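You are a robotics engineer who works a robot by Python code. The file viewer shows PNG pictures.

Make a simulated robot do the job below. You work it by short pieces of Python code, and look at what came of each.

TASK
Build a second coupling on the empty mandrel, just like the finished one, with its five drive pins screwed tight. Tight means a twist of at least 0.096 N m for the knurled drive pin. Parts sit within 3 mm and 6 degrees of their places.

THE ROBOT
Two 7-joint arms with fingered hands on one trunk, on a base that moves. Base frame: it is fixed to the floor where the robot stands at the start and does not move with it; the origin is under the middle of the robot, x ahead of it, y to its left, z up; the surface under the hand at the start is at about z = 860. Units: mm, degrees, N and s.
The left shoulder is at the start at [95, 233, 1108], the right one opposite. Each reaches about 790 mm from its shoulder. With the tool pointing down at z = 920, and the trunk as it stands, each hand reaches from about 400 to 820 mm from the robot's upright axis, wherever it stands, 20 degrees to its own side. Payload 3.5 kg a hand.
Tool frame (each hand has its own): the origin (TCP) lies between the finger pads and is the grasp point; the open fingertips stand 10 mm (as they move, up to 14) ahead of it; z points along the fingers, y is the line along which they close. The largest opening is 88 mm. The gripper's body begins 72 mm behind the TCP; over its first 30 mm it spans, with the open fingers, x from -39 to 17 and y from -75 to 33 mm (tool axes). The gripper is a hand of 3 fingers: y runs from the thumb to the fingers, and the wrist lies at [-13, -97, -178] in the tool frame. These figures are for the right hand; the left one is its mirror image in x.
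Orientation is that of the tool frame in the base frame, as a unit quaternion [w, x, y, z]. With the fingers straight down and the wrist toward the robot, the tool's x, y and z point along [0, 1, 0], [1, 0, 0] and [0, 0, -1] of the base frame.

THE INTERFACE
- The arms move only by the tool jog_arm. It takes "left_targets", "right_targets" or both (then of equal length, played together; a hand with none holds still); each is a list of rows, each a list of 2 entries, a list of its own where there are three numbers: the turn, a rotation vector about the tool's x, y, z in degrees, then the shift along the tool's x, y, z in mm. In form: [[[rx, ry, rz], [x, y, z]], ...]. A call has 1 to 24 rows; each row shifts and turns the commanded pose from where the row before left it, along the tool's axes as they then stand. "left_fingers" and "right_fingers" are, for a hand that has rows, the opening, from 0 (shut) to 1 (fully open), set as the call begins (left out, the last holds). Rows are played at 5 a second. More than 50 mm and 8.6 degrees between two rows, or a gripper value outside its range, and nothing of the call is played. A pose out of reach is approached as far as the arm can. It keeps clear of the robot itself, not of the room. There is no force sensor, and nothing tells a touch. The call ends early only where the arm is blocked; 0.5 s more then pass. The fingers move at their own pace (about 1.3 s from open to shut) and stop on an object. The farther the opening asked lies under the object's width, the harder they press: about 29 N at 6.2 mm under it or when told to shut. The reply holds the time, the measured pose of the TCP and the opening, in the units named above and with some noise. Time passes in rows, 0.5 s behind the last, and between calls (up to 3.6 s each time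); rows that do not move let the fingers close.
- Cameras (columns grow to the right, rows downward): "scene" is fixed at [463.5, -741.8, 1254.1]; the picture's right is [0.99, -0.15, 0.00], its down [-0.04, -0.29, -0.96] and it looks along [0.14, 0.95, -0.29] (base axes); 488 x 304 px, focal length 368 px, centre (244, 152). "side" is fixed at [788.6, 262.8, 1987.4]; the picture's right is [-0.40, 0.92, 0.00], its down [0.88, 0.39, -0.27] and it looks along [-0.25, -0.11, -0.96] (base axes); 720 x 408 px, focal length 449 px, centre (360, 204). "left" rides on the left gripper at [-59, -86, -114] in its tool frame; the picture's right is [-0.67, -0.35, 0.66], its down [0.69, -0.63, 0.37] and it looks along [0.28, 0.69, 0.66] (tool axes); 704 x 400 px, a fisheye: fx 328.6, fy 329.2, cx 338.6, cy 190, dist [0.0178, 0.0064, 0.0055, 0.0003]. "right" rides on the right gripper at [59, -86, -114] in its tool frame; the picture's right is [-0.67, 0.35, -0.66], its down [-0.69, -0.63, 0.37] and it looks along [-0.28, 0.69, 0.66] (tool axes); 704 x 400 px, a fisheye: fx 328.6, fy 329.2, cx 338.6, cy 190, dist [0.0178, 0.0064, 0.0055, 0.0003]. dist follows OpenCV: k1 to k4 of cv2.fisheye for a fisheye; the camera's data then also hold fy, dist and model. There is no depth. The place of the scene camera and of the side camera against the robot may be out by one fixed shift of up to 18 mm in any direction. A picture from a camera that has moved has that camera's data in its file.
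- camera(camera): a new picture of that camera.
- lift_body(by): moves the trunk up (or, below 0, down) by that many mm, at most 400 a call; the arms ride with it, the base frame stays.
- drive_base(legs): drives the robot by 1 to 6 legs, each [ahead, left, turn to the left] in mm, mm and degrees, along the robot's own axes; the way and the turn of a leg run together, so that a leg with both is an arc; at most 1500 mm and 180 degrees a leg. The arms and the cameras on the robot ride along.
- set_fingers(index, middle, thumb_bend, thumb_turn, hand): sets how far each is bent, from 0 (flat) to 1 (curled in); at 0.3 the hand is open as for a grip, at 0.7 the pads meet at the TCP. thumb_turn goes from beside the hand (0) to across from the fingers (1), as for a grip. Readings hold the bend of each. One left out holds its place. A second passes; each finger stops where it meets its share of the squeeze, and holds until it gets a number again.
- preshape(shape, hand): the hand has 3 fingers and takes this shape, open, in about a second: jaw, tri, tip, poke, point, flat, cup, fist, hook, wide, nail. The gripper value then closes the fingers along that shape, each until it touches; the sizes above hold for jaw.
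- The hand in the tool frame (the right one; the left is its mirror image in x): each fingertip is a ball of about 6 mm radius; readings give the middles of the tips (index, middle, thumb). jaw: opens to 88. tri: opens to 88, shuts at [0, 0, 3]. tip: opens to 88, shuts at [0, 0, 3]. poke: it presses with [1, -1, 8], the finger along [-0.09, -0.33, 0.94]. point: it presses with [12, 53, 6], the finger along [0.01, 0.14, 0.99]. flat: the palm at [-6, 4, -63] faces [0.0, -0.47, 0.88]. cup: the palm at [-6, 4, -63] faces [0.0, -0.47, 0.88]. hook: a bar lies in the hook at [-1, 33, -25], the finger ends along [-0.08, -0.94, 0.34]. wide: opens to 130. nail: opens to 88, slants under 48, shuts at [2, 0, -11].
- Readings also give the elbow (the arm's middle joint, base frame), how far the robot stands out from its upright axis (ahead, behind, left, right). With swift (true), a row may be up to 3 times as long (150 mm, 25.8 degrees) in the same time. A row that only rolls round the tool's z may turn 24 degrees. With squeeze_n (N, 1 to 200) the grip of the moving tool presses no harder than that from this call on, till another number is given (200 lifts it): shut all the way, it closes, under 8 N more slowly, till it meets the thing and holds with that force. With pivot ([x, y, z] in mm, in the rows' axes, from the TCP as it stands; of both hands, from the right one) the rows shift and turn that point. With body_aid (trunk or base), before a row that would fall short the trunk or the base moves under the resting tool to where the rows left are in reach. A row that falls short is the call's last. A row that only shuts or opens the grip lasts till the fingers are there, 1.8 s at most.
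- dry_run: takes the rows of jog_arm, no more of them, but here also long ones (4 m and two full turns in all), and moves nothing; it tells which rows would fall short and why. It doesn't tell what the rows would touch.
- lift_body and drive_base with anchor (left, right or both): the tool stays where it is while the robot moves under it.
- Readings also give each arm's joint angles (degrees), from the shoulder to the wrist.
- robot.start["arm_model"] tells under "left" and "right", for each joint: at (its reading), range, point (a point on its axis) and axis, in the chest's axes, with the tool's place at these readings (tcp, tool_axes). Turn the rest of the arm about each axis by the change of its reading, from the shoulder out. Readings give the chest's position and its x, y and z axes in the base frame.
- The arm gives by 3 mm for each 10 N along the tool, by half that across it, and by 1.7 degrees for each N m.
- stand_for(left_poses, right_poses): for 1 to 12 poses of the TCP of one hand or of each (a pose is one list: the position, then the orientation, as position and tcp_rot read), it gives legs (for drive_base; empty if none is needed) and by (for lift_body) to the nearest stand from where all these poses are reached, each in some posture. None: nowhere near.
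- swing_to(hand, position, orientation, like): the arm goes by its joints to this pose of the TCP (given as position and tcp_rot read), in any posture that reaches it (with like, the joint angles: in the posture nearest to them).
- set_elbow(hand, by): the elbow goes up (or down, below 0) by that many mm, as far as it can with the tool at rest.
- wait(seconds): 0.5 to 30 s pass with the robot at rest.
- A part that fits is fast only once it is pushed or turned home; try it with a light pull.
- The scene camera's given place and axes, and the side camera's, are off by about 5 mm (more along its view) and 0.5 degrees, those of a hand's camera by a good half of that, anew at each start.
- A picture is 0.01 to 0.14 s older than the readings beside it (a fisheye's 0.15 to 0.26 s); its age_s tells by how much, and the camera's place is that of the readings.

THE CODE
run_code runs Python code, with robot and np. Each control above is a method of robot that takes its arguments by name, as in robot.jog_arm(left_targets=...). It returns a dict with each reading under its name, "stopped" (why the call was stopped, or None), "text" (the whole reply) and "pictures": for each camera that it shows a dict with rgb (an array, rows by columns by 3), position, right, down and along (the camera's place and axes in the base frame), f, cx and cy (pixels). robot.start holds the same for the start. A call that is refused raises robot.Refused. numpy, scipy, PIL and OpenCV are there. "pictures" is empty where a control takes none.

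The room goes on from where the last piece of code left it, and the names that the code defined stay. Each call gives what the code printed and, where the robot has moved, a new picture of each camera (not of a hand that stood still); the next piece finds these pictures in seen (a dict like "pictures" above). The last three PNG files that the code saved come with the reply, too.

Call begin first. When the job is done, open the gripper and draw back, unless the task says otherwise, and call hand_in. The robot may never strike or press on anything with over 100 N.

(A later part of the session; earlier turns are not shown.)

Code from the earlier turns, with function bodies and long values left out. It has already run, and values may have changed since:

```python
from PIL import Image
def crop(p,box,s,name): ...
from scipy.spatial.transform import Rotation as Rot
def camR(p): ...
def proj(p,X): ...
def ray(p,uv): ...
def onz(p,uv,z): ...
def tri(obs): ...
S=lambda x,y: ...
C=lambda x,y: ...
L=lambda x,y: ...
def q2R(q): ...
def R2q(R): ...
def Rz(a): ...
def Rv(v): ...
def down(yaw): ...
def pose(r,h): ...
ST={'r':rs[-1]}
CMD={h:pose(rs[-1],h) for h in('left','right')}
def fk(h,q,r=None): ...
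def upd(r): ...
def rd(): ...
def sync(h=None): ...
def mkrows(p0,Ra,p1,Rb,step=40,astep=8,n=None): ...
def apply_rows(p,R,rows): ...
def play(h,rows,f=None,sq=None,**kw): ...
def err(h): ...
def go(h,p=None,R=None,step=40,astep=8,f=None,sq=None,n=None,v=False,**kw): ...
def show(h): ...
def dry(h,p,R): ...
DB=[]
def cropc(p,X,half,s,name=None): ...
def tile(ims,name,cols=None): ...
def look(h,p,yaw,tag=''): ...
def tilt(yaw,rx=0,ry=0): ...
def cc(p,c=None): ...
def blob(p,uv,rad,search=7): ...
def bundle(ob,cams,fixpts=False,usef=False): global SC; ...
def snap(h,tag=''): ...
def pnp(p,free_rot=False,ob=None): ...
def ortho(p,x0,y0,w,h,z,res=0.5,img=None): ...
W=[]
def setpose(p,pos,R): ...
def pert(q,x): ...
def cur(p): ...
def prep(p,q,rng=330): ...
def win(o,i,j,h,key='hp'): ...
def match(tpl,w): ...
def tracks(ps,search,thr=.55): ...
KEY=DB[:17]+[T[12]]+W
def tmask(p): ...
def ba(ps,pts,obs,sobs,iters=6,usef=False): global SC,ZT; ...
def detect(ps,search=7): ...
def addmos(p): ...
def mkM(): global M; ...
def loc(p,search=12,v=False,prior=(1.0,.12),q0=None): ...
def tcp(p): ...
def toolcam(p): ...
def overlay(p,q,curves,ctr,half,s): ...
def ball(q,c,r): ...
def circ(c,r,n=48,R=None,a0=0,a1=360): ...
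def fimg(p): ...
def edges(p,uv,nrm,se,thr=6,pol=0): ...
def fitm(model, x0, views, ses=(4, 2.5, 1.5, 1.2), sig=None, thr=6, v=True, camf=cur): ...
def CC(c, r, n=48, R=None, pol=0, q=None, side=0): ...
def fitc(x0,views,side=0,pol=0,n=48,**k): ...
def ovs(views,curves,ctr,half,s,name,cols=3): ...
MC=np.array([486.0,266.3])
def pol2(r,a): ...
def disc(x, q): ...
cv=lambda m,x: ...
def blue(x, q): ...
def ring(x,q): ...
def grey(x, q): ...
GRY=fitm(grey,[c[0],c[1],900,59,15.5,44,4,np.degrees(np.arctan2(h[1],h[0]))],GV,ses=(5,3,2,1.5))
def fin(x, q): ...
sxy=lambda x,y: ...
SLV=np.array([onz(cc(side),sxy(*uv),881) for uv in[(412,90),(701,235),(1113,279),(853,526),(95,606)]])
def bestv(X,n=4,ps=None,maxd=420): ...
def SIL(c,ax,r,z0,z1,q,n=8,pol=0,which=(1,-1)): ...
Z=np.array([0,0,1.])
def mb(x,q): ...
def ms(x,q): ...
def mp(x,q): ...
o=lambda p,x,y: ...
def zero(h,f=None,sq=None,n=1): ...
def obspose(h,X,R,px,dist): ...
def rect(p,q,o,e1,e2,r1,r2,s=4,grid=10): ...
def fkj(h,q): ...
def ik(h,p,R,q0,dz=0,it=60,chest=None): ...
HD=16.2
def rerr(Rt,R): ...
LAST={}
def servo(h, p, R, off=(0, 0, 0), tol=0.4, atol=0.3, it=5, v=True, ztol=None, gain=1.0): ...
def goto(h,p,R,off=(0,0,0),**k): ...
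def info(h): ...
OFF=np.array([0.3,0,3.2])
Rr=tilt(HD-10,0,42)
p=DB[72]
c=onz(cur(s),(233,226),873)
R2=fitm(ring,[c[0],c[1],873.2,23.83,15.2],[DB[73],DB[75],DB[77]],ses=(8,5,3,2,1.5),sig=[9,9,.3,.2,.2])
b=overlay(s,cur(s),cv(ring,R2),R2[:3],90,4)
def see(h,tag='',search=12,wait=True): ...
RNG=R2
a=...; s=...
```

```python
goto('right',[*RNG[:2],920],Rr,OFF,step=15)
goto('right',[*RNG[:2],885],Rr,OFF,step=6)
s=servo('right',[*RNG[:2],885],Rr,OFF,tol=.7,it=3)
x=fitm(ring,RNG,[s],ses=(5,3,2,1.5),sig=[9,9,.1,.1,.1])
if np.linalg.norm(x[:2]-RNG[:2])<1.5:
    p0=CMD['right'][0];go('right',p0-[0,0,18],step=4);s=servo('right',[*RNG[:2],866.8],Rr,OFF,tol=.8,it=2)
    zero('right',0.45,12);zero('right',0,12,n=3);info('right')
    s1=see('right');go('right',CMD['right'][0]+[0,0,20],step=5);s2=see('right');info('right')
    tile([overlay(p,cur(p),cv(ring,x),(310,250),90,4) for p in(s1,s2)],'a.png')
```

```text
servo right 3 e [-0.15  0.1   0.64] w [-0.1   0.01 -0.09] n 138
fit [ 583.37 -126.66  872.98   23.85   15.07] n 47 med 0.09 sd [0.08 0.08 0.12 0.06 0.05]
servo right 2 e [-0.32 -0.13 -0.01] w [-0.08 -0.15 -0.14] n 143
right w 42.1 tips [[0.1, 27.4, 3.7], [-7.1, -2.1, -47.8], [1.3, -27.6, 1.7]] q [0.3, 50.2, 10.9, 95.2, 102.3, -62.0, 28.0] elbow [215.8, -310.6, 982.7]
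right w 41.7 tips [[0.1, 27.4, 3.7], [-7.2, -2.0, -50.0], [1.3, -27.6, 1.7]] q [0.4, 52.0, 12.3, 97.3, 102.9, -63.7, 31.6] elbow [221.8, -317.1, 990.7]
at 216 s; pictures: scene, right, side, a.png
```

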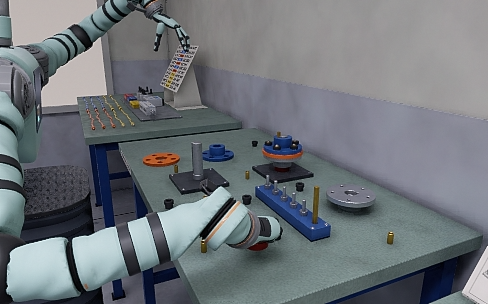

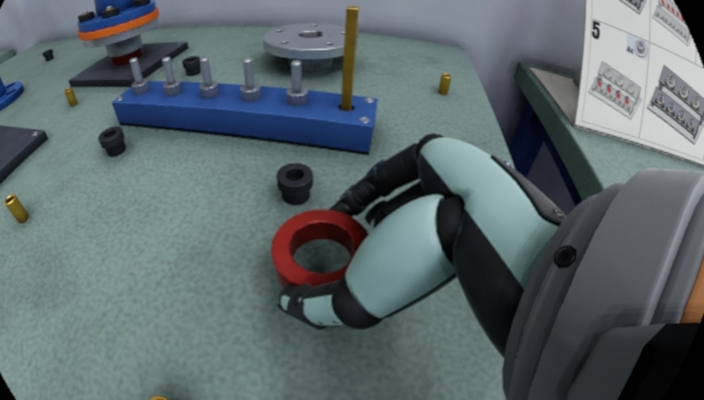

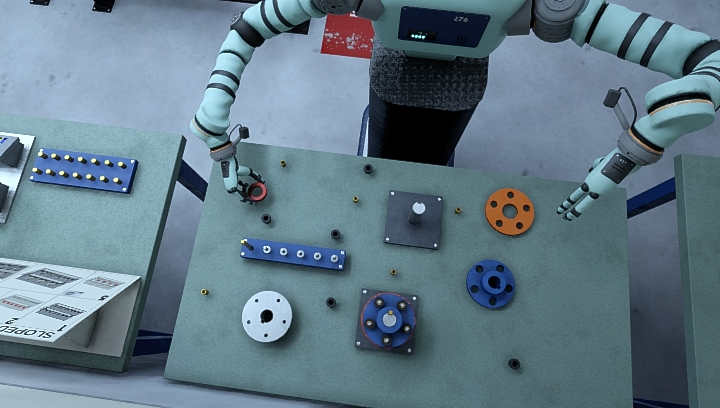

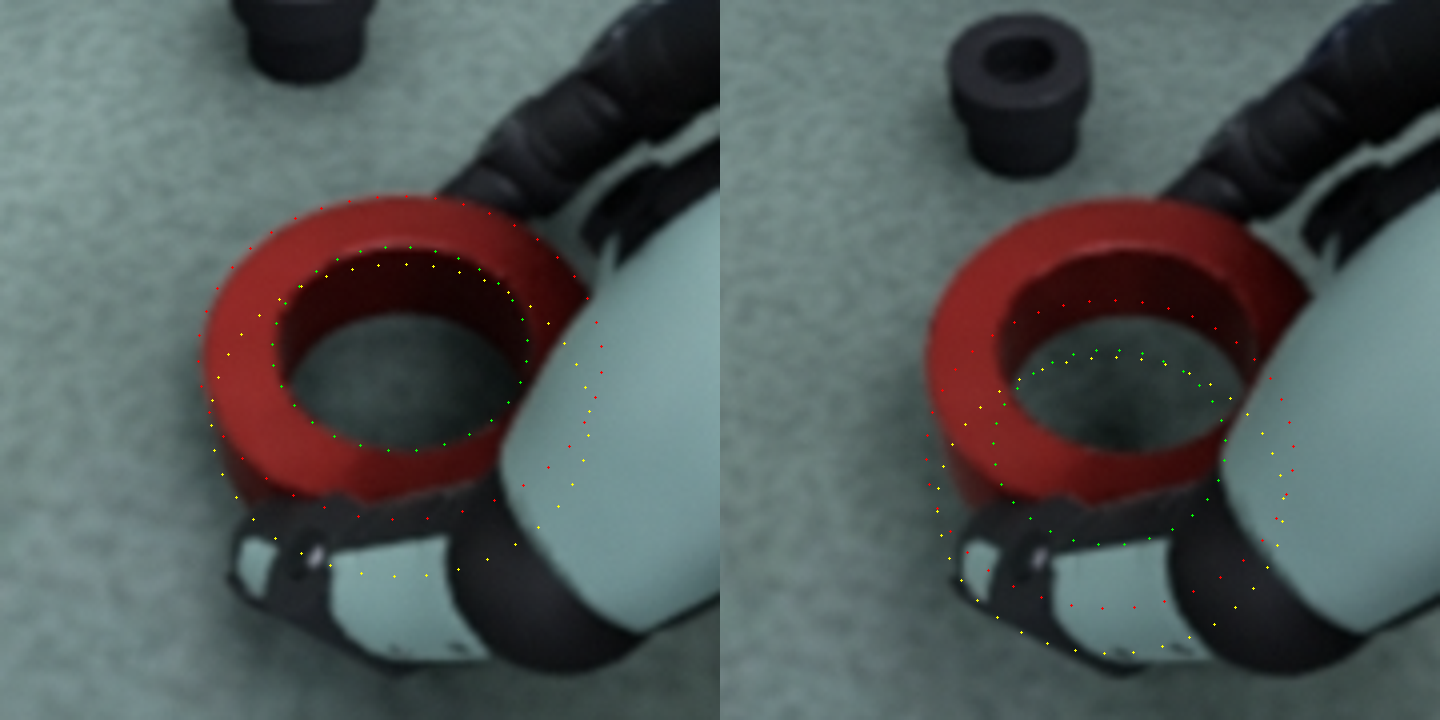

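```python
go('right',CMD['right'][0]+[0,0,130],step=20)
Rm=tilt(HD+25,0,42)
print(dry('right',[486,266,1020],Rm))
goto('right',[*MC,1020],Rm,OFF,step=25,astep=5);info('right')
R=down(HD-85);pp,d=obspose('left',[*MC,990],R,(290,55),200);print(pp,d,dry('left',pp,R))
upd(robot.preshape(shape='tri',hand='left'))
go('left',pp+[0,0,120],R,f=0.05);go('left',pp,R,step=20);info('left')
goto('right',[*MC,1000],Rm,OFF,step=8)
s=see('right');o=see('left',wait=False);print(s['n'],o['n']);info('right')
```

```text
every row is in reach
right fingertips at the last pose, as now bent (base frame): [[505.0, 285.0, 1017.0], [510.0, 235.0, 1052.0], [465.0, 249.0, 1018.0]]
right w 41.3 tips [[0.1, 27.4, 3.7], [-7.2, -2.0, -50.0], [0.5, -27.1, 2.0]] q [51.8, 37.6, -33.0, 108.5, 89.9, -74.4, 70.3] elbow [408.0, -146.8, 1029.9]
[482.7  379.43 953.73] [ 0.41 -0.84 -0.36] every row is in reach
left fingertips at the last pose, as now bent (base frame): [[492.0, 333.0, 948.0], [506.0, 337.0, 947.0], [463.0, 428.0, 951.0]]
left w 2.8 tips [[-6.2, 8.5, 4.8], [6.4, 7.7, 2.5], [0.0, -8.5, 2.9]] q [59.5, 48.0, -42.9, 93.3, 117.4, -86.0, -13.2] elbow [203.7, 599.6, 1085.5]
89 155
right w 41.3 tips [[0.1, 27.4, 3.7], [-7.2, -2.0, -50.0], [0.5, -27.1, 2.0]] q [49.7, 36.8, -33.6, 108.0, 88.1, -72.8, 68.2] elbow [402.7, -148.9, 1017.5]
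at 229 s; pictures: scene, right, left, side
```

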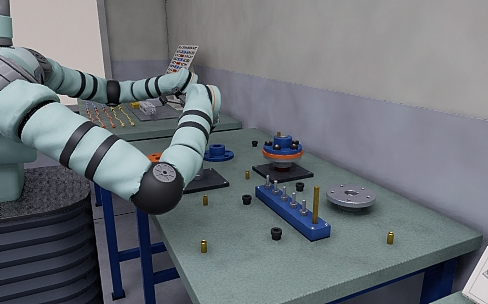

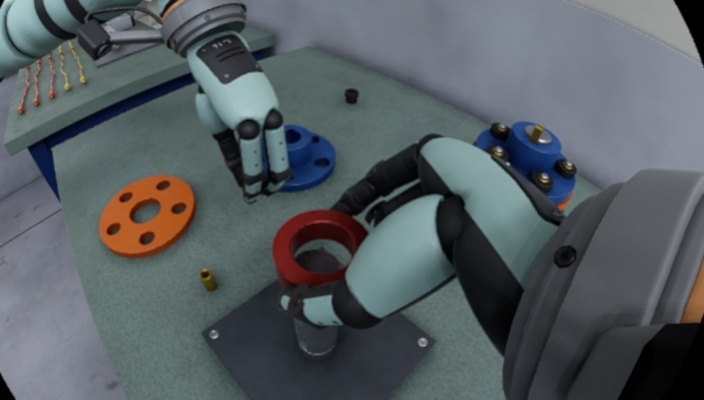

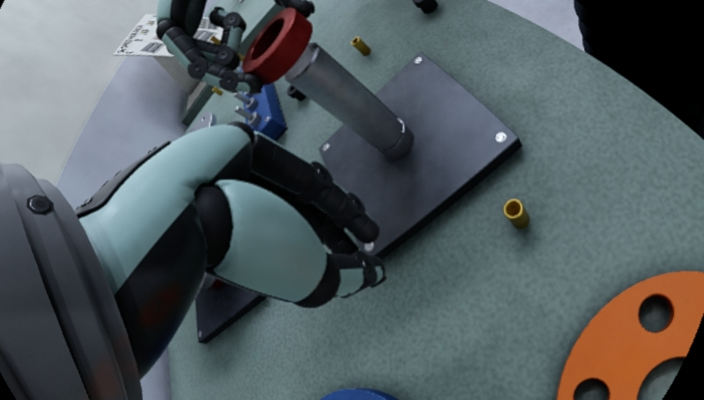

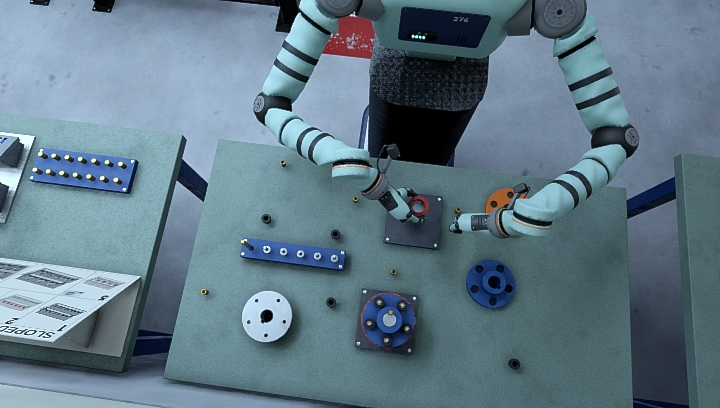

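```python
goto('right',[*MC,1010],Rm,OFF,step=8)
r=upd(robot.set_elbow(hand='right',by=110));print(r['stopped']);info('right')
goto('right',[*MC,997],Rm,OFF,step=5)
def PR(x): return Rv([x[3],x[4],0])
def mring(x,q):
    R=PR(x);ax=R[:,2];b=np.array(x[:3]);t=b+14*ax
    return [CC(t,23.85,48,R,q=q,side=-1),CC(t,15.1,36,R,q=q,side=1),CC(b+.4*ax,23.85,48,R,q=q,side=1),CC(b+.4*ax,15.3,36,R,q=q,side=-1)]+SIL(b,ax,24,2,12,q,4)
def ovm(model,x,views,half,s,name,ctr=None,cols=None,extra=[]):
    tile([overlay(p,cur(p),[c[0][c[3]] for c in model(x,cur(p))]+extra,np.array(x[:3]) if ctr is None else ctr,half,s) for p in views],name,cols)
s=see('right');o=see('left',wait=False);a,Ra=tcp(s)
x=fitm(mring,[*(a+Ra@OFF-[0,0,7.5]),0,0],[s,o],ses=(5,3,2,1.5),sig=[5,5,5,5,5])
ovm(mring,x,[s,o],65,6,'a.png',extra=[circ([*MC,980],15)])
```

```text
None
right w 40.9 tips [[0.1, 27.4, 3.7], [-7.2, -2.0, -50.0], [1.6, -26.7, 2.8]] q [68.1, 53.0, -59.5, 109.3, 90.0, -46.0, 69.9] elbow [436.7, -179.3, 1126.3]
fit [490.14 264.45 987.55   0.22   0.83] n 122 med 0.2 sd [0.05 0.05 0.04 0.14 0.18]
at 233 s; pictures: scene, side, a.png
```

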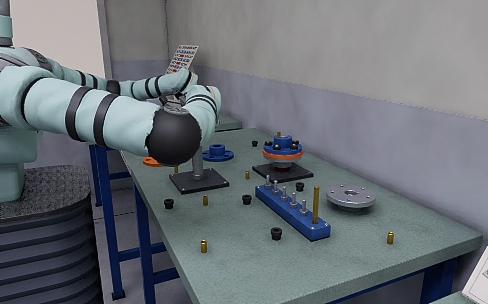

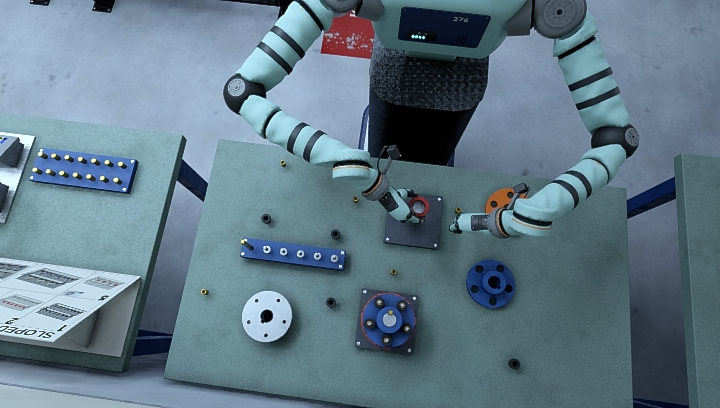

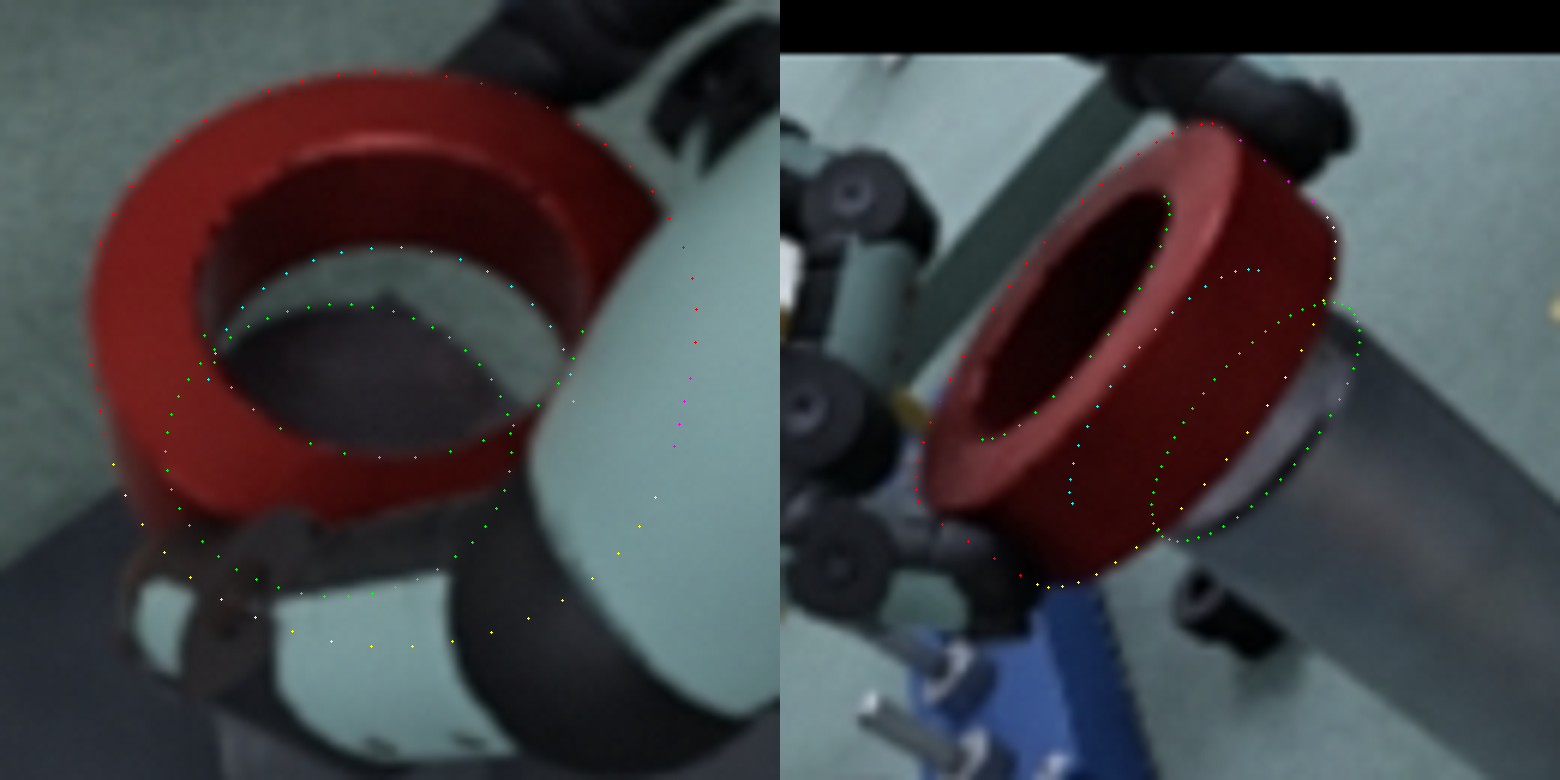

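```python
def hold(s,x):
    a,Ra=tcp(s);return Ra.T@(np.array(x[:3])-a),Ra.T@PR(x)[:,2]
def upright(R,ax):
    v=R@ax;w=np.cross(v,Z);return Rot.from_rotvec(w/ (np.linalg.norm(w)+1e-12)*np.arccos(np.clip(v[2],-1,1))).as_matrix()@R
def guess(s,off,ax):
    a,Ra=tcp(s);v=Ra@ax;return [*(a+Ra@off),np.degrees(-v[1]),np.degrees(v[0])]
def servo(h,p,R,off=(0,0,0),tol=.4,atol=.3,it=5,v=True,ztol=None,gain=.85,trace=False):
    p=np.array(p,float);off=np.array(off,float);ztol=ztol or tol*1.5
    for k in range(it+1):
        s=see(h);a,Ra=tcp(s);e=p-(a+Ra@off);w=rerr(R,Ra);LAST[h]=s
        if trace:print('  ',e,w)
        if s['n']<6 or (np.hypot(*e[:2])<tol and abs(e[2])<ztol and np.linalg.norm(w)<atol) or k==it:break
        if np.linalg.norm(e)>15: print('servo: large error',e);break
        p0,Rc=CMD[h];Rn=Rv(w)@Rc if np.linalg.norm(w)>atol*.8 else Rc
        go(h,p0+Rc@off+e*(1 if np.linalg.norm(e)>2 else gain)-Rn@off,Rn,n=max(2,int(np.linalg.norm(e)/2)+1,int(np.linalg.norm(w)/2)+1))
    if v:print('servo',h,k,'e',e,'w',w,'n',s['n'])
    s['e']=e
    return s
def dz(h,d,step=2,**k): return go(h,CMD[h][0]+[0,0,d],step=step,**k)
off,ax=hold(s,x);Ru=upright(Rm,ax)
s=servo('right',[*MC,984],Ru,off,tol=.25,ztol=1,it=8,trace=True)
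o=see('left',wait=False);x=fitm(mring,guess(s,off,ax),[s,o],ses=(2,1.5),sig=[5,5,5,5,5])
dz('right',-8,1);s=see('right');o=see('left',wait=False);print(guess(s,off,ax));x=fitm(mring,guess(s,off,ax),[s,o],ses=(4,2,1.5),sig=[5,5,5,5,5])
ovm(mring,x,[s,o],65,6,'a.png',extra=[circ([*MC,980],15)])
```

```text
[-4.15  1.86 -3.53] [-0.22 -0.82 -0.06]
   [ 0.57  0.29 -1.08] [-0.02  0.12 -0.1 ]
   [ 0.38  0.99 -0.06] [-0.04  0.12 -0.1 ]
   [ 0.4   0.94 -0.08] [-0.04  0.12 -0.11]
   [ 0.07 -0.38  0.08] [-0.03  0.11 -0.12]
   [ 0.96 -0.05 -0.27] [-0.03  0.14 -0.09]
   [ 1.03 -0.05 -0.3 ] [-0.04  0.15 -0.1 ]
   [-1.42 -0.07 -0.01] [-0.03  0.11 -0.11]
   [-0.51 -0.78  0.65] [-0.04  0.11 -0.11]
servo right 8 e [-0.51 -0.78  0.65] w [-0.04  0.11 -0.11] n 87
fit [486.33 267.35 983.78   0.11   0.81] n 124 med 0.17 sd [0.05 0.05 0.04 0.14 0.18]
[np.float64(486.46223736115724), np.float64(266.84275224203867), np.float64(974.0920038389693), np.float64(0.0272493364845179), np.float64(-0.1488234487445651)]
fit [486.46 266.6  974.02  -0.42  -1.42] n 125 med 0.23 sd [0.06 0.05 0.04 0.13 0.19]
at 245 s; pictures: scene, right, side, a.png
```

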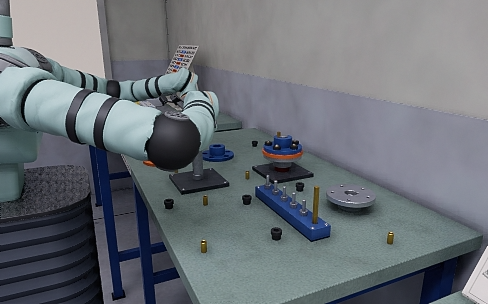

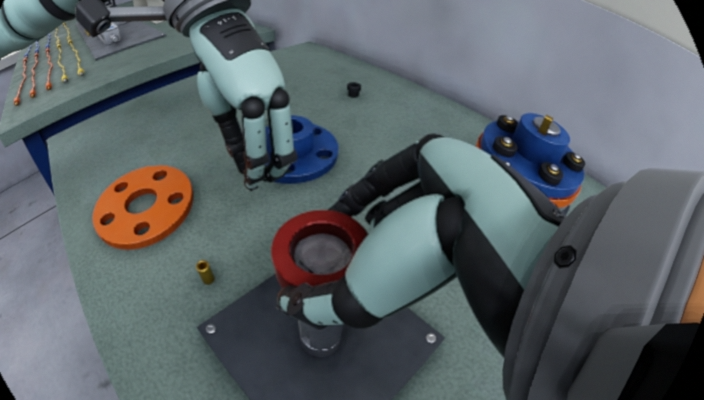

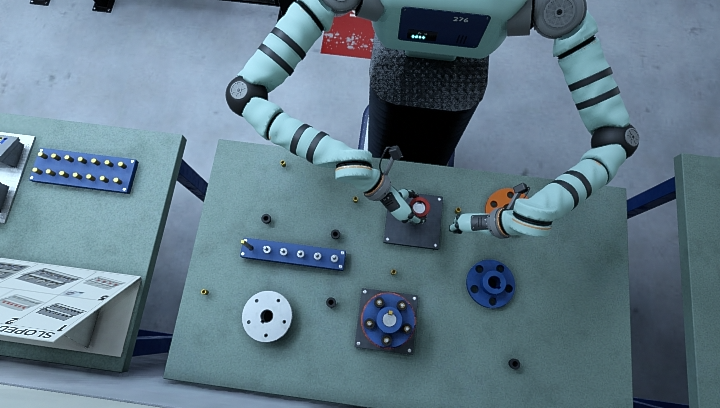

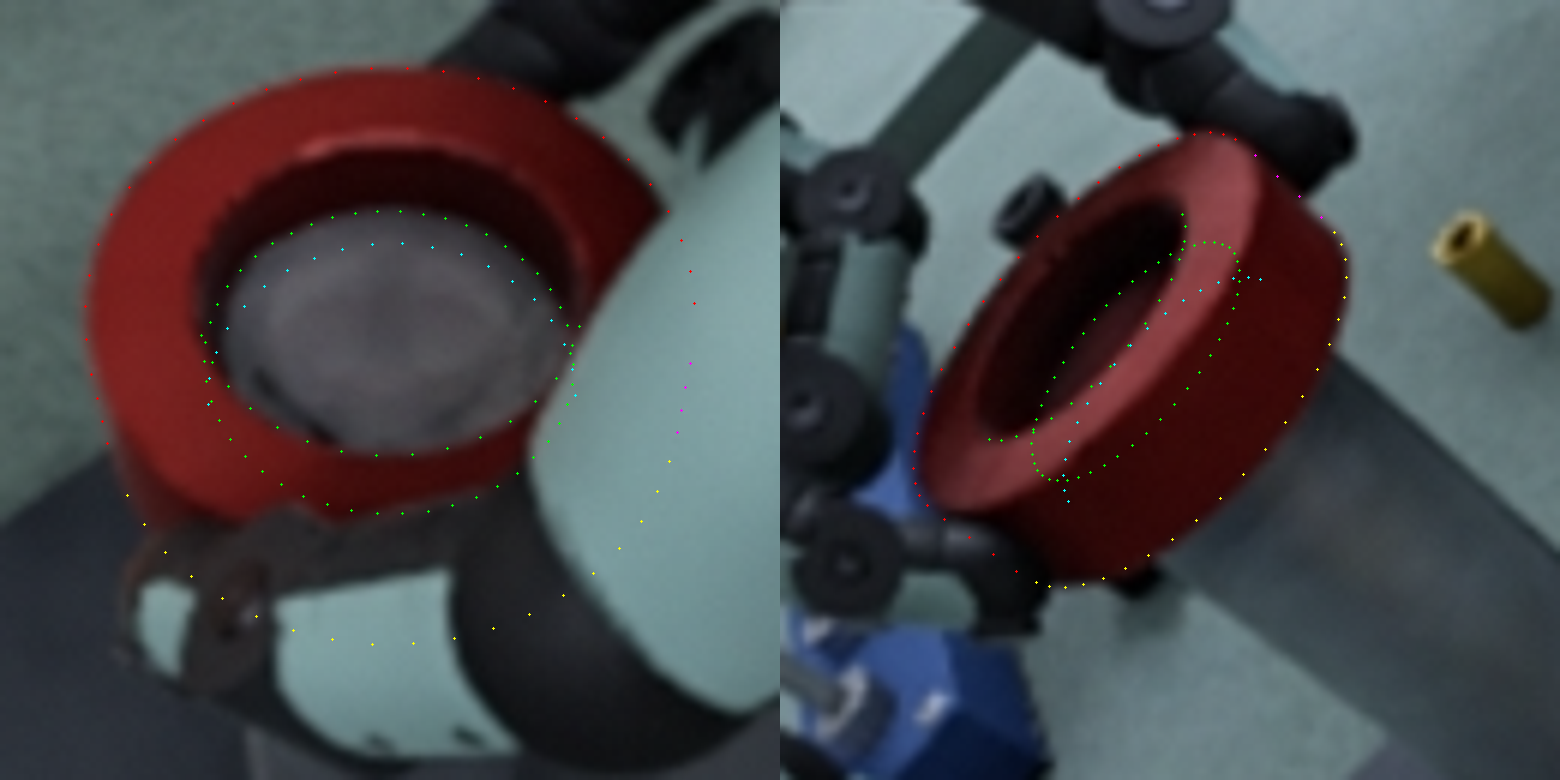

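```python
for d in(-20,-25,-25,-20):
    dz('right',d,3);s=see('right');o=see('left',wait=False);g=np.array(guess(s,off,ax));x=fitm(mring,g,[s,o],ses=(4,2,1.5),sig=[5,5,5,5,5],v=False);print(g,x,ST['r']['right_elbow'],s['n'])
    if abs(x[2]-g[2])>2 or np.hypot(*x[3:])>7:break
    e=MC-g[:2]
    if np.linalg.norm(e)>.8:go('right',CMD['right'][0]+[*e*.6,0],n=1)
ovm(mring,x,[s,o],65,6,'a.png')
```

```text
[486.61 266.86 956.41  -0.    -0.2 ] [486.34 266.76 956.11  -0.41   0.02] [431.7, -173.4, 1098.0] 97
[485.31 266.27 930.51  -0.01  -0.19] [486.22 266.61 929.96   0.5   -0.84] [425.8, -174.2, 1085.2] 98
[485.93 266.9  905.72   0.03  -0.2 ] [486.39 266.84 905.36   0.09  -1.17] [421.4, -170.7, 1067.8] 93
[486.   266.77 885.35   0.03  -0.21] [486.21 267.14 885.11   0.89   0.05] [414.7, -168.3, 1059.3] 94
at 255 s; pictures: scene, right, side, a.png
```

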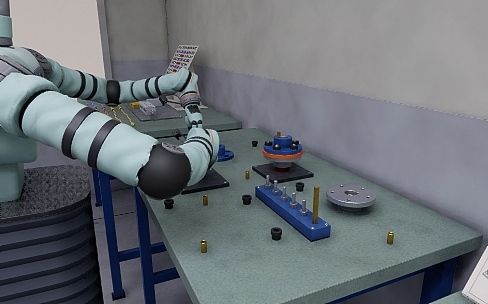

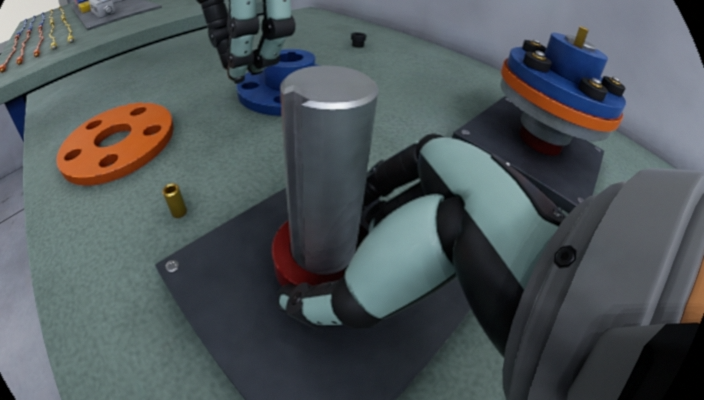

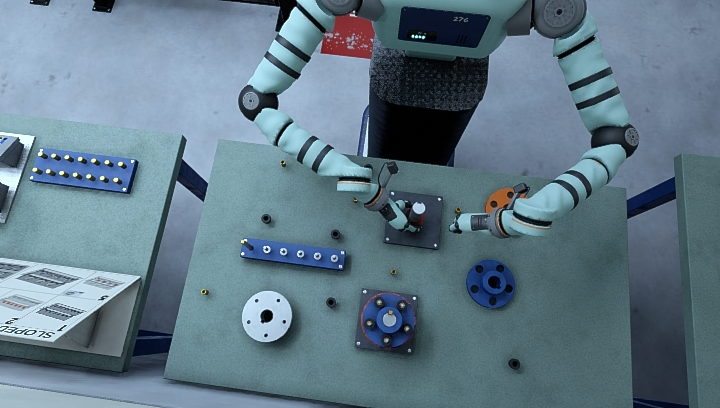

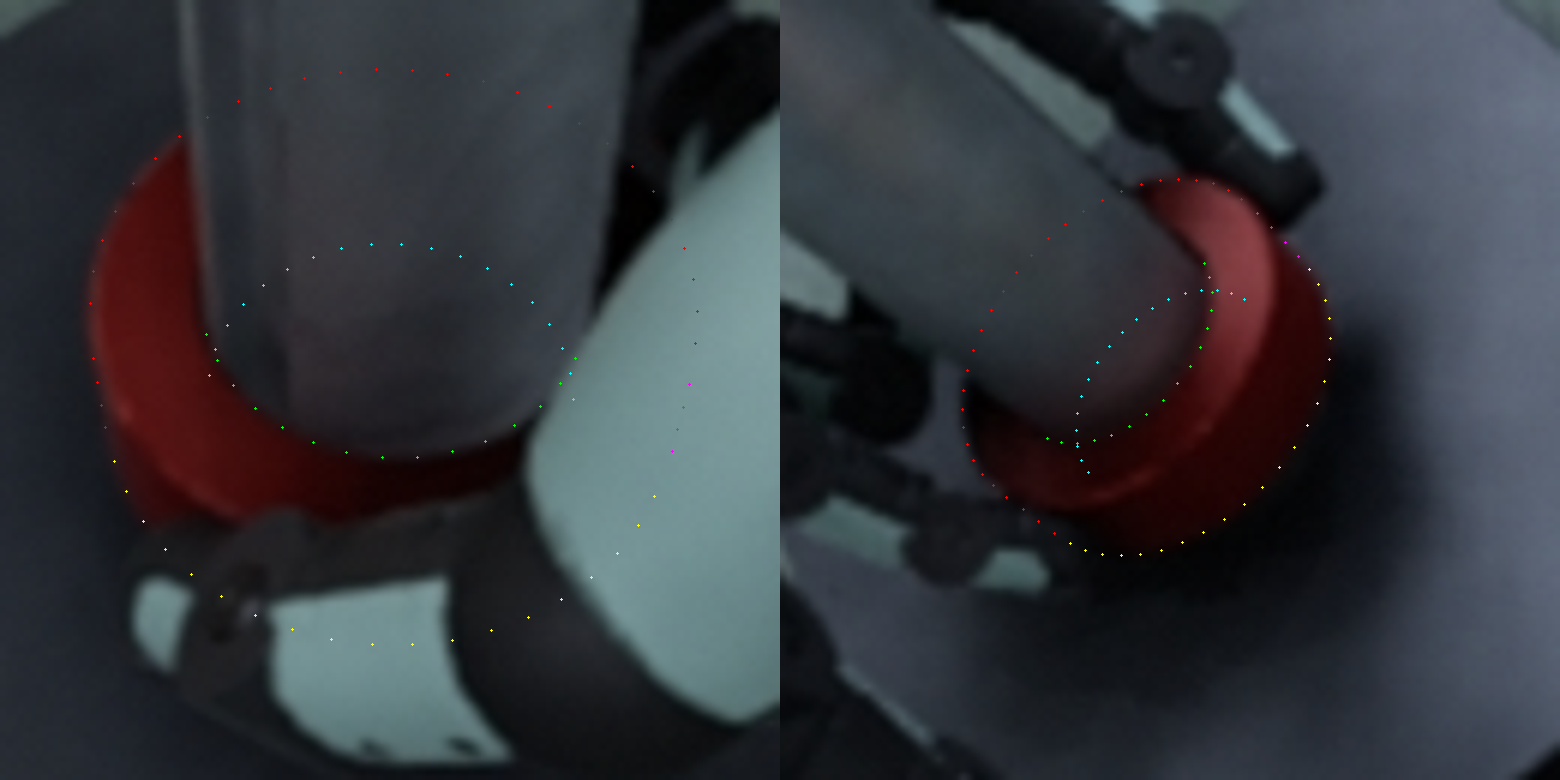

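```python
ok=True
for d in(-6,-5,-2.5):
    dz('right',d,1.5);s=see('right');o=see('left',wait=False);g=np.array(guess(s,off,ax));x=fitm(mring,g,[s,o],ses=(4,2,1.5),sig=[5,5,5,5,5],v=False);print(g,x)
    if abs(x[2]-g[2])>2 or np.hypot(*x[3:])>7:ok=False;break
if ok:
    zero('right',.7,12,n=3);p0,Rc=CMD['right'];go('right',p0-Rc[:,2]*70,step=10);go('right',CMD['right'][0]+[0,0,110],step=20)
    s=see('right');o=see('left',wait=False);x=fitm(mring,[*MC,871,0,0],[s,o],ses=(4,2,1.5),sig=[5,5,5,5,5])
ovm(mring,x,[s,o],65,6,'a.png')
```

```text
[486.05 266.76 880.41   0.03  -0.21] [486.13 267.43 880.15   1.66   0.33]
[485.73 266.59 875.1    0.01  -0.21] [485.79 266.87 874.9    0.23   0.66]
[485.71 266.91 872.57   0.02  -0.2 ] [486.31 267.32 871.82   1.57  -0.73]
fit [486.19 266.73 871.24  -0.04   0.31] n 110 med 0.21 sd [0.1  0.1  0.12 0.44 0.44]
at 265 s; pictures: scene, right, side, a.png
```

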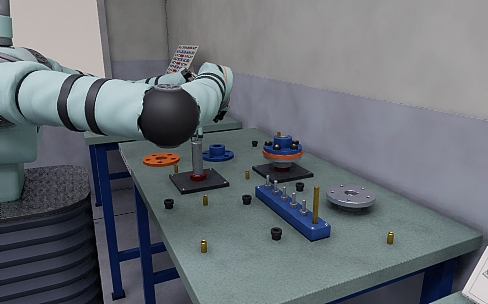

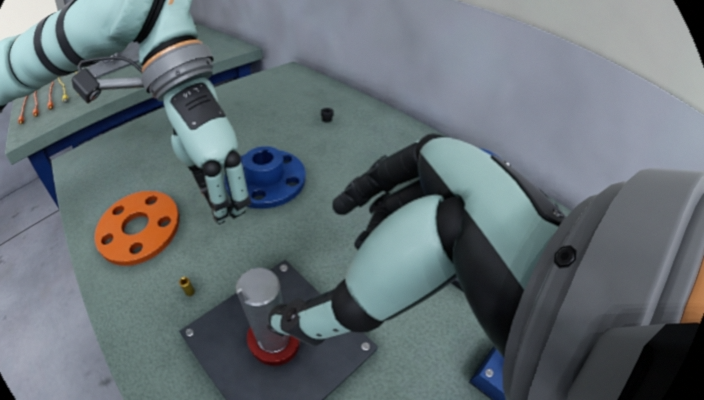

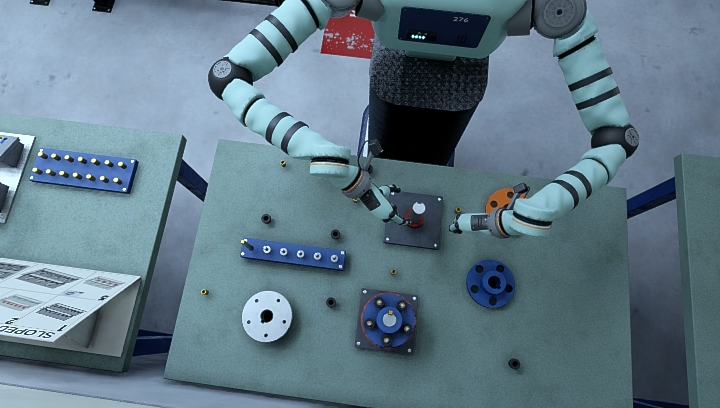

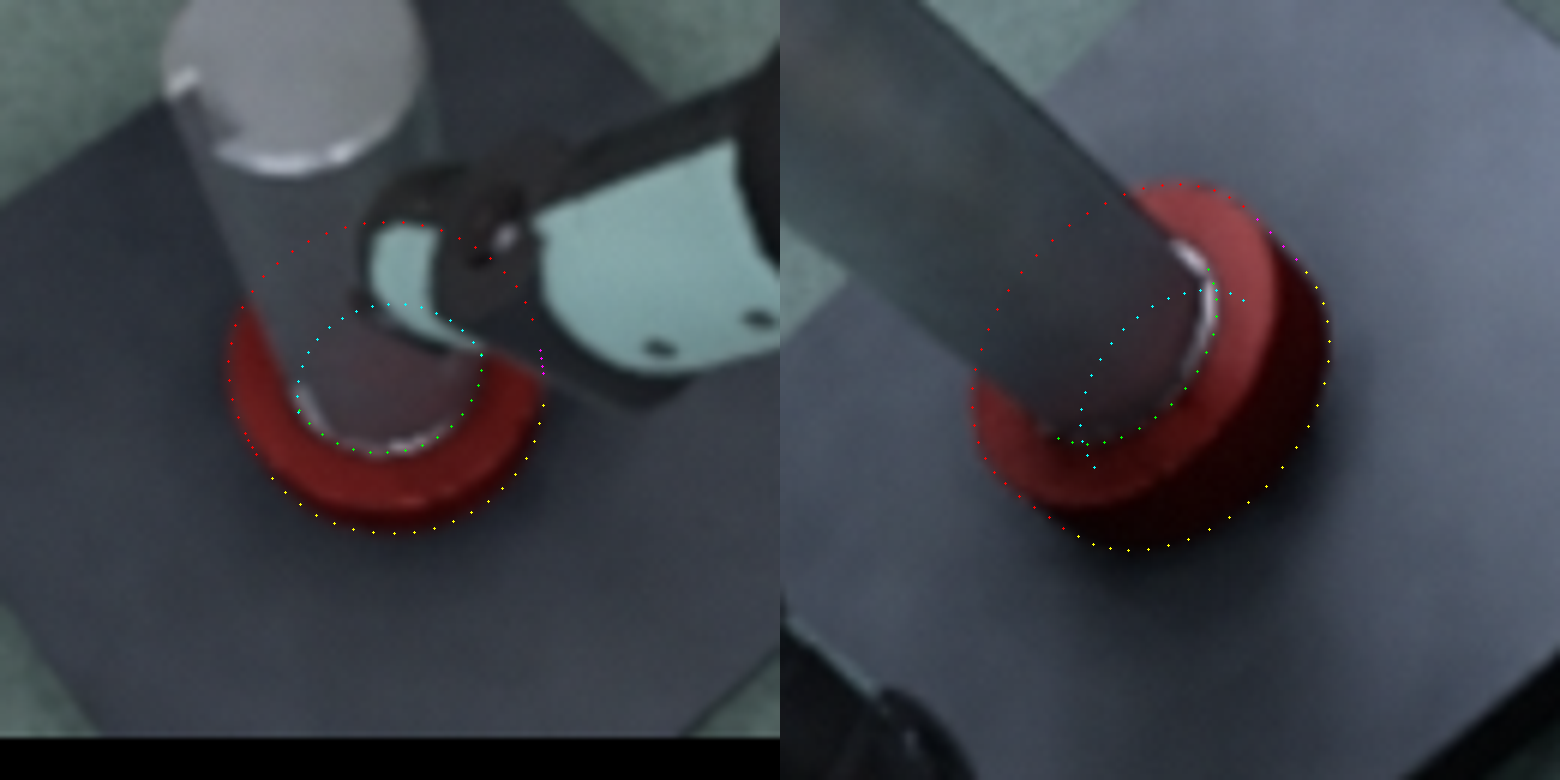

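```python
go('left',CMD['left'][0]+[-20,100,130],step=25)
go('right',[600,120,1080],down(HD+10),step=30,astep=6);info('right')
for y in(-45,-30,-15,0,15,30,45):
    R=down(HD+y);qq=ST['r']['right_joint angles']
    print(y,[int(ik('right',p,R,qq,0,40)[1]) for p in([851,36,885],np.array([851,36,895])+37*R[:,1],[851,36,1000],[486,266,1010])],dry('right',[851,36,885],R)[:60])
print(robot.stand_for(right_poses=[[851,36,885]+R2q(down(HD+30)),[*(np.array([851,36,895])+37*down(HD)[:,1])]+R2q(down(HD)),[486,266,1010]+R2q(down(HD)),[863,-134,880]+R2q(down(HD-20))])['text'])
```

```text
right w 61.9 tips [[0.3, 35.7, 3.7], [-7.0, -2.7, -39.6], [0.0, -38.5, 3.6]] q [91.1, 67.6, -69.5, 108.3, 94.7, -82.2, 79.8] elbow [425.5, -208.7, 1245.3]
-45 [-1, -1, -1, 12] right hand would fall short: row 7, 8 (row 7: the arm is str
-30 [-1, -1, -1, 15] right hand would fall short: row 8 (row 8: the arm is stretc
-15 [-1, -1, -1, 25] right hand would fall short: row 8 (row 8: the arm is stretc
0 [-1, -1, -1, 33] right hand would fall short: row 8 (row 8: the arm is stretc
15 [-1, -1, -1, 31] right hand would fall short: row 7, 8 (row 7: the arm is str
30 [-1, -1, -1, 31] right hand would fall short: row 7, 8 (row 7: the arm is str
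45 [-1, -1, -1, 33] right hand would fall short: row 7, 8 (row 7: the arm is str
legs: [[150.0, 0.0, 0.0]]
by: -100.0
at 269 s; pictures: scene, right, left, side
```

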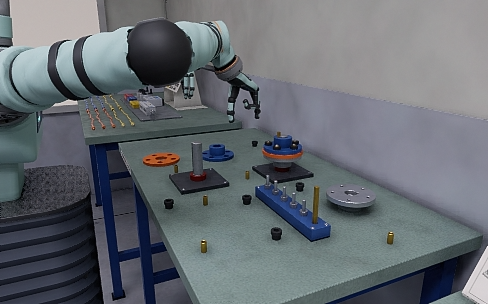

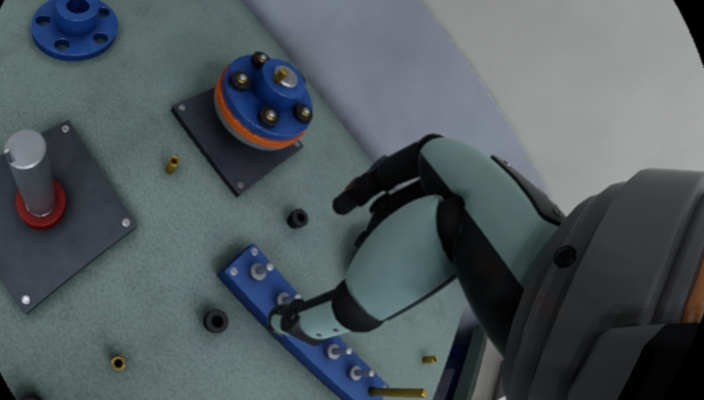

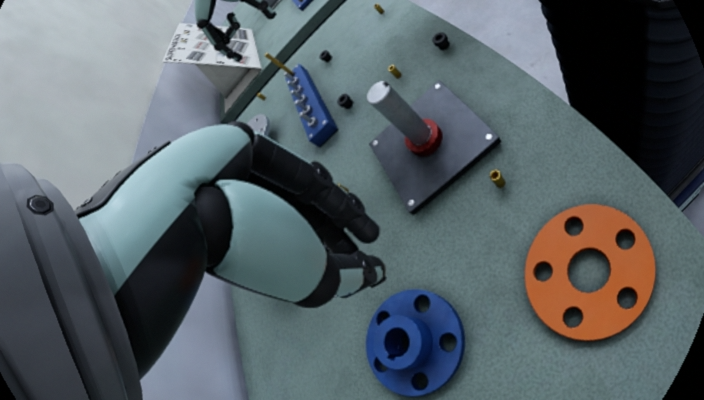

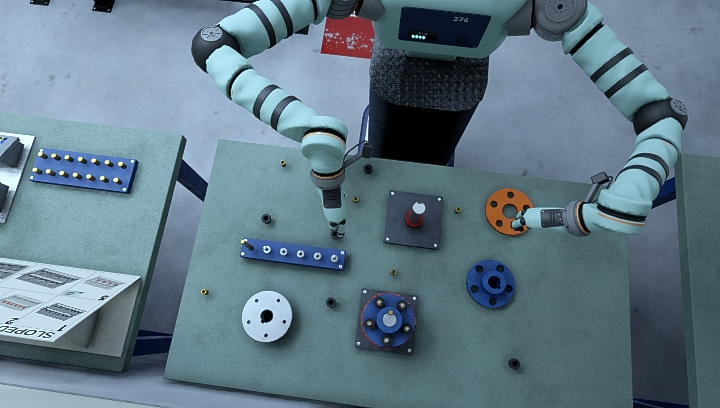

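```python
go('left',[400,560,1200],down(HD-45),step=30);go('right',[560,20,1170],down(HD),step=30)
upd(robot.lift_body(by=-70));r=upd(robot.drive_base(legs=[[75,-80,0]]));print(r['stopped'],r['robot x, y, heading'],r['chest position']);rd();sync();show('left');show('right')
for y in(-45,-30,-15,0,15,30,45):
    R=down(HD+y);qq=ST['r']['right_joint angles']
    print(y,[int(ik('right',p,R,qq,0,40)[1]) for p in([851,36,885],np.array([851,36,895])+37*R[:,1],[851,36,1000],[486,266,1010],[863,-134,880])],dry('right',[851,36,885],R)[:60])
```

```text
None [126.9, 78.6, 16.2] [158.4, 83.7, 1102.7]
left pos [493.5, 505.7, 1128.6] err [0. 0. 0.] [0. 0. 0.] w 2.8 q [73.7, 94.3, -28.8, 103.4, 143.5, -95.7, 20.4]
right pos [656.5, -34.8, 1099.7] err [0. 0. 0.] [0. 0. 0.] w 61.9 q [98.8, 90.7, -56.0, 123.0, 116.6, -100.0, 89.6]
-45 [50, 55, 52, 7, 66] every row is in reach
right fingertips at the last pose, as 
-30 [67, 59, 62, 12, 64] every row is in reach
right fingertips at the last pose, as 
-15 [67, 60, 68, 17, 64] every row is in reach
right fingertips at the last pose, as 
0 [67, 59, 68, 25, 67] every row is in reach
right fingertips at the last pose, as 
15 [70, 56, 66, 27, 60] every row is in reach
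right fingertips at the last pose, as 
30 [65, 51, 57, 25, 47] every row is in reach
right fingertips at the last pose, as 
45 [53, 44, 48, 25, 40] every row is in reach
right fingertips at the last pose, as
at 276 s; pictures: scene, right, left, side
```

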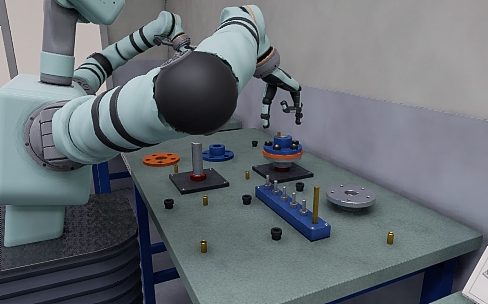

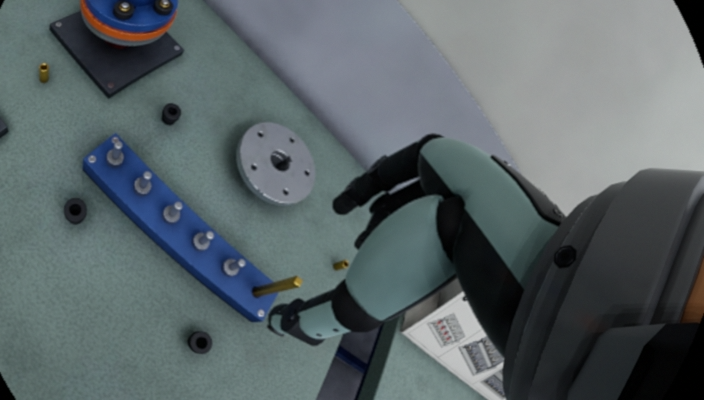

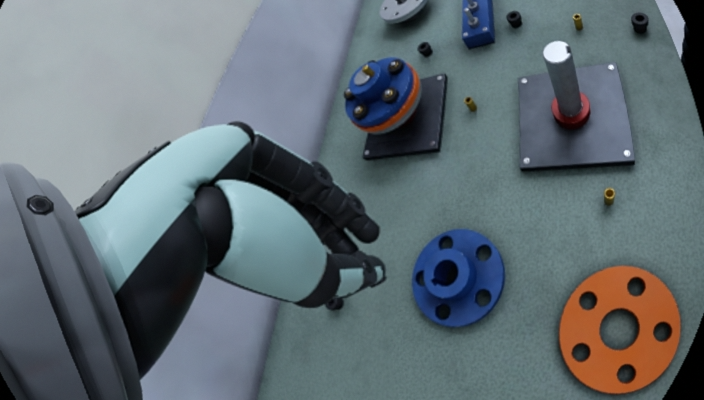

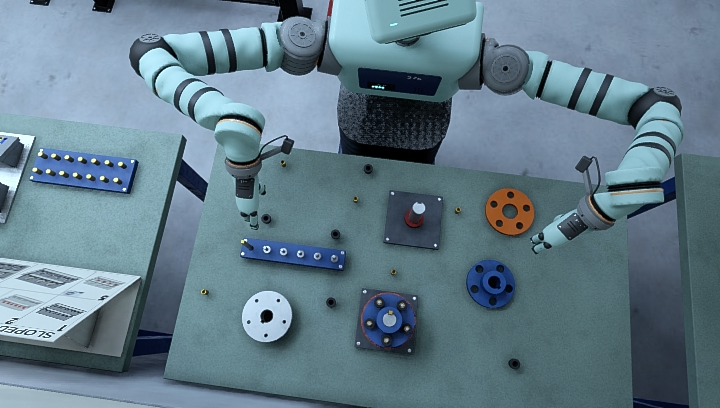

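```python
upd(robot.preshape(shape='wide',hand='right'))
NV=[]
for p,y in(([850,-150,1030],HD),([900,-90,1010],HD-10),([860,-30,1000],HD+10),([840,60,1000],HD-10)):
    go('right',p,down(y),step=25,f=1 if not NV else None);s=see('right');NV.append(s);print(s['n'],ST['r']['right_elbow'])
    if s['n']>30:addmos(s);mkM();KEY.append(s)
GRY=fitm(grey,GRY,NV+[W[3]],ses=(3,2,1.5))
x=fitm(ms,[*SLV[4][:2],881.6,5.8,4.1],NV[:2]+[W[3]],ses=(3,2,1.5,1.2),sig=[5,5,.3,.2,.2]);SLV[4]=x[:3]
tile([Image.fromarray(p['rgb']) for p in NV],'a.png',2)
rect(NV[2],cur(NV[2]),GRY[:3],[1,0,0],[0,-1,0],(-65,65),(-65,65),8).save('b.png')
```

```text
151 [507.0, -322.1, 1149.3]
128 [552.5, -255.7, 1137.2]
167 [551.4, -257.8, 1131.3]
162 [571.8, -195.4, 1140.9]
fit [ 850.99   36.13  898.44   58.69   14.94   43.9     3.91 -119.76] n 527 med 0.16 sd [0.04 0.04 0.09 0.05 0.04 0.04 0.03 0.05]
fit [ 862.66 -133.96  881.53    5.79    3.85] n 107 med 0.14 sd [0.09 0.07 0.21 0.07 0.06]
at 286 s; pictures: scene, right, side, a.png, b.png
```

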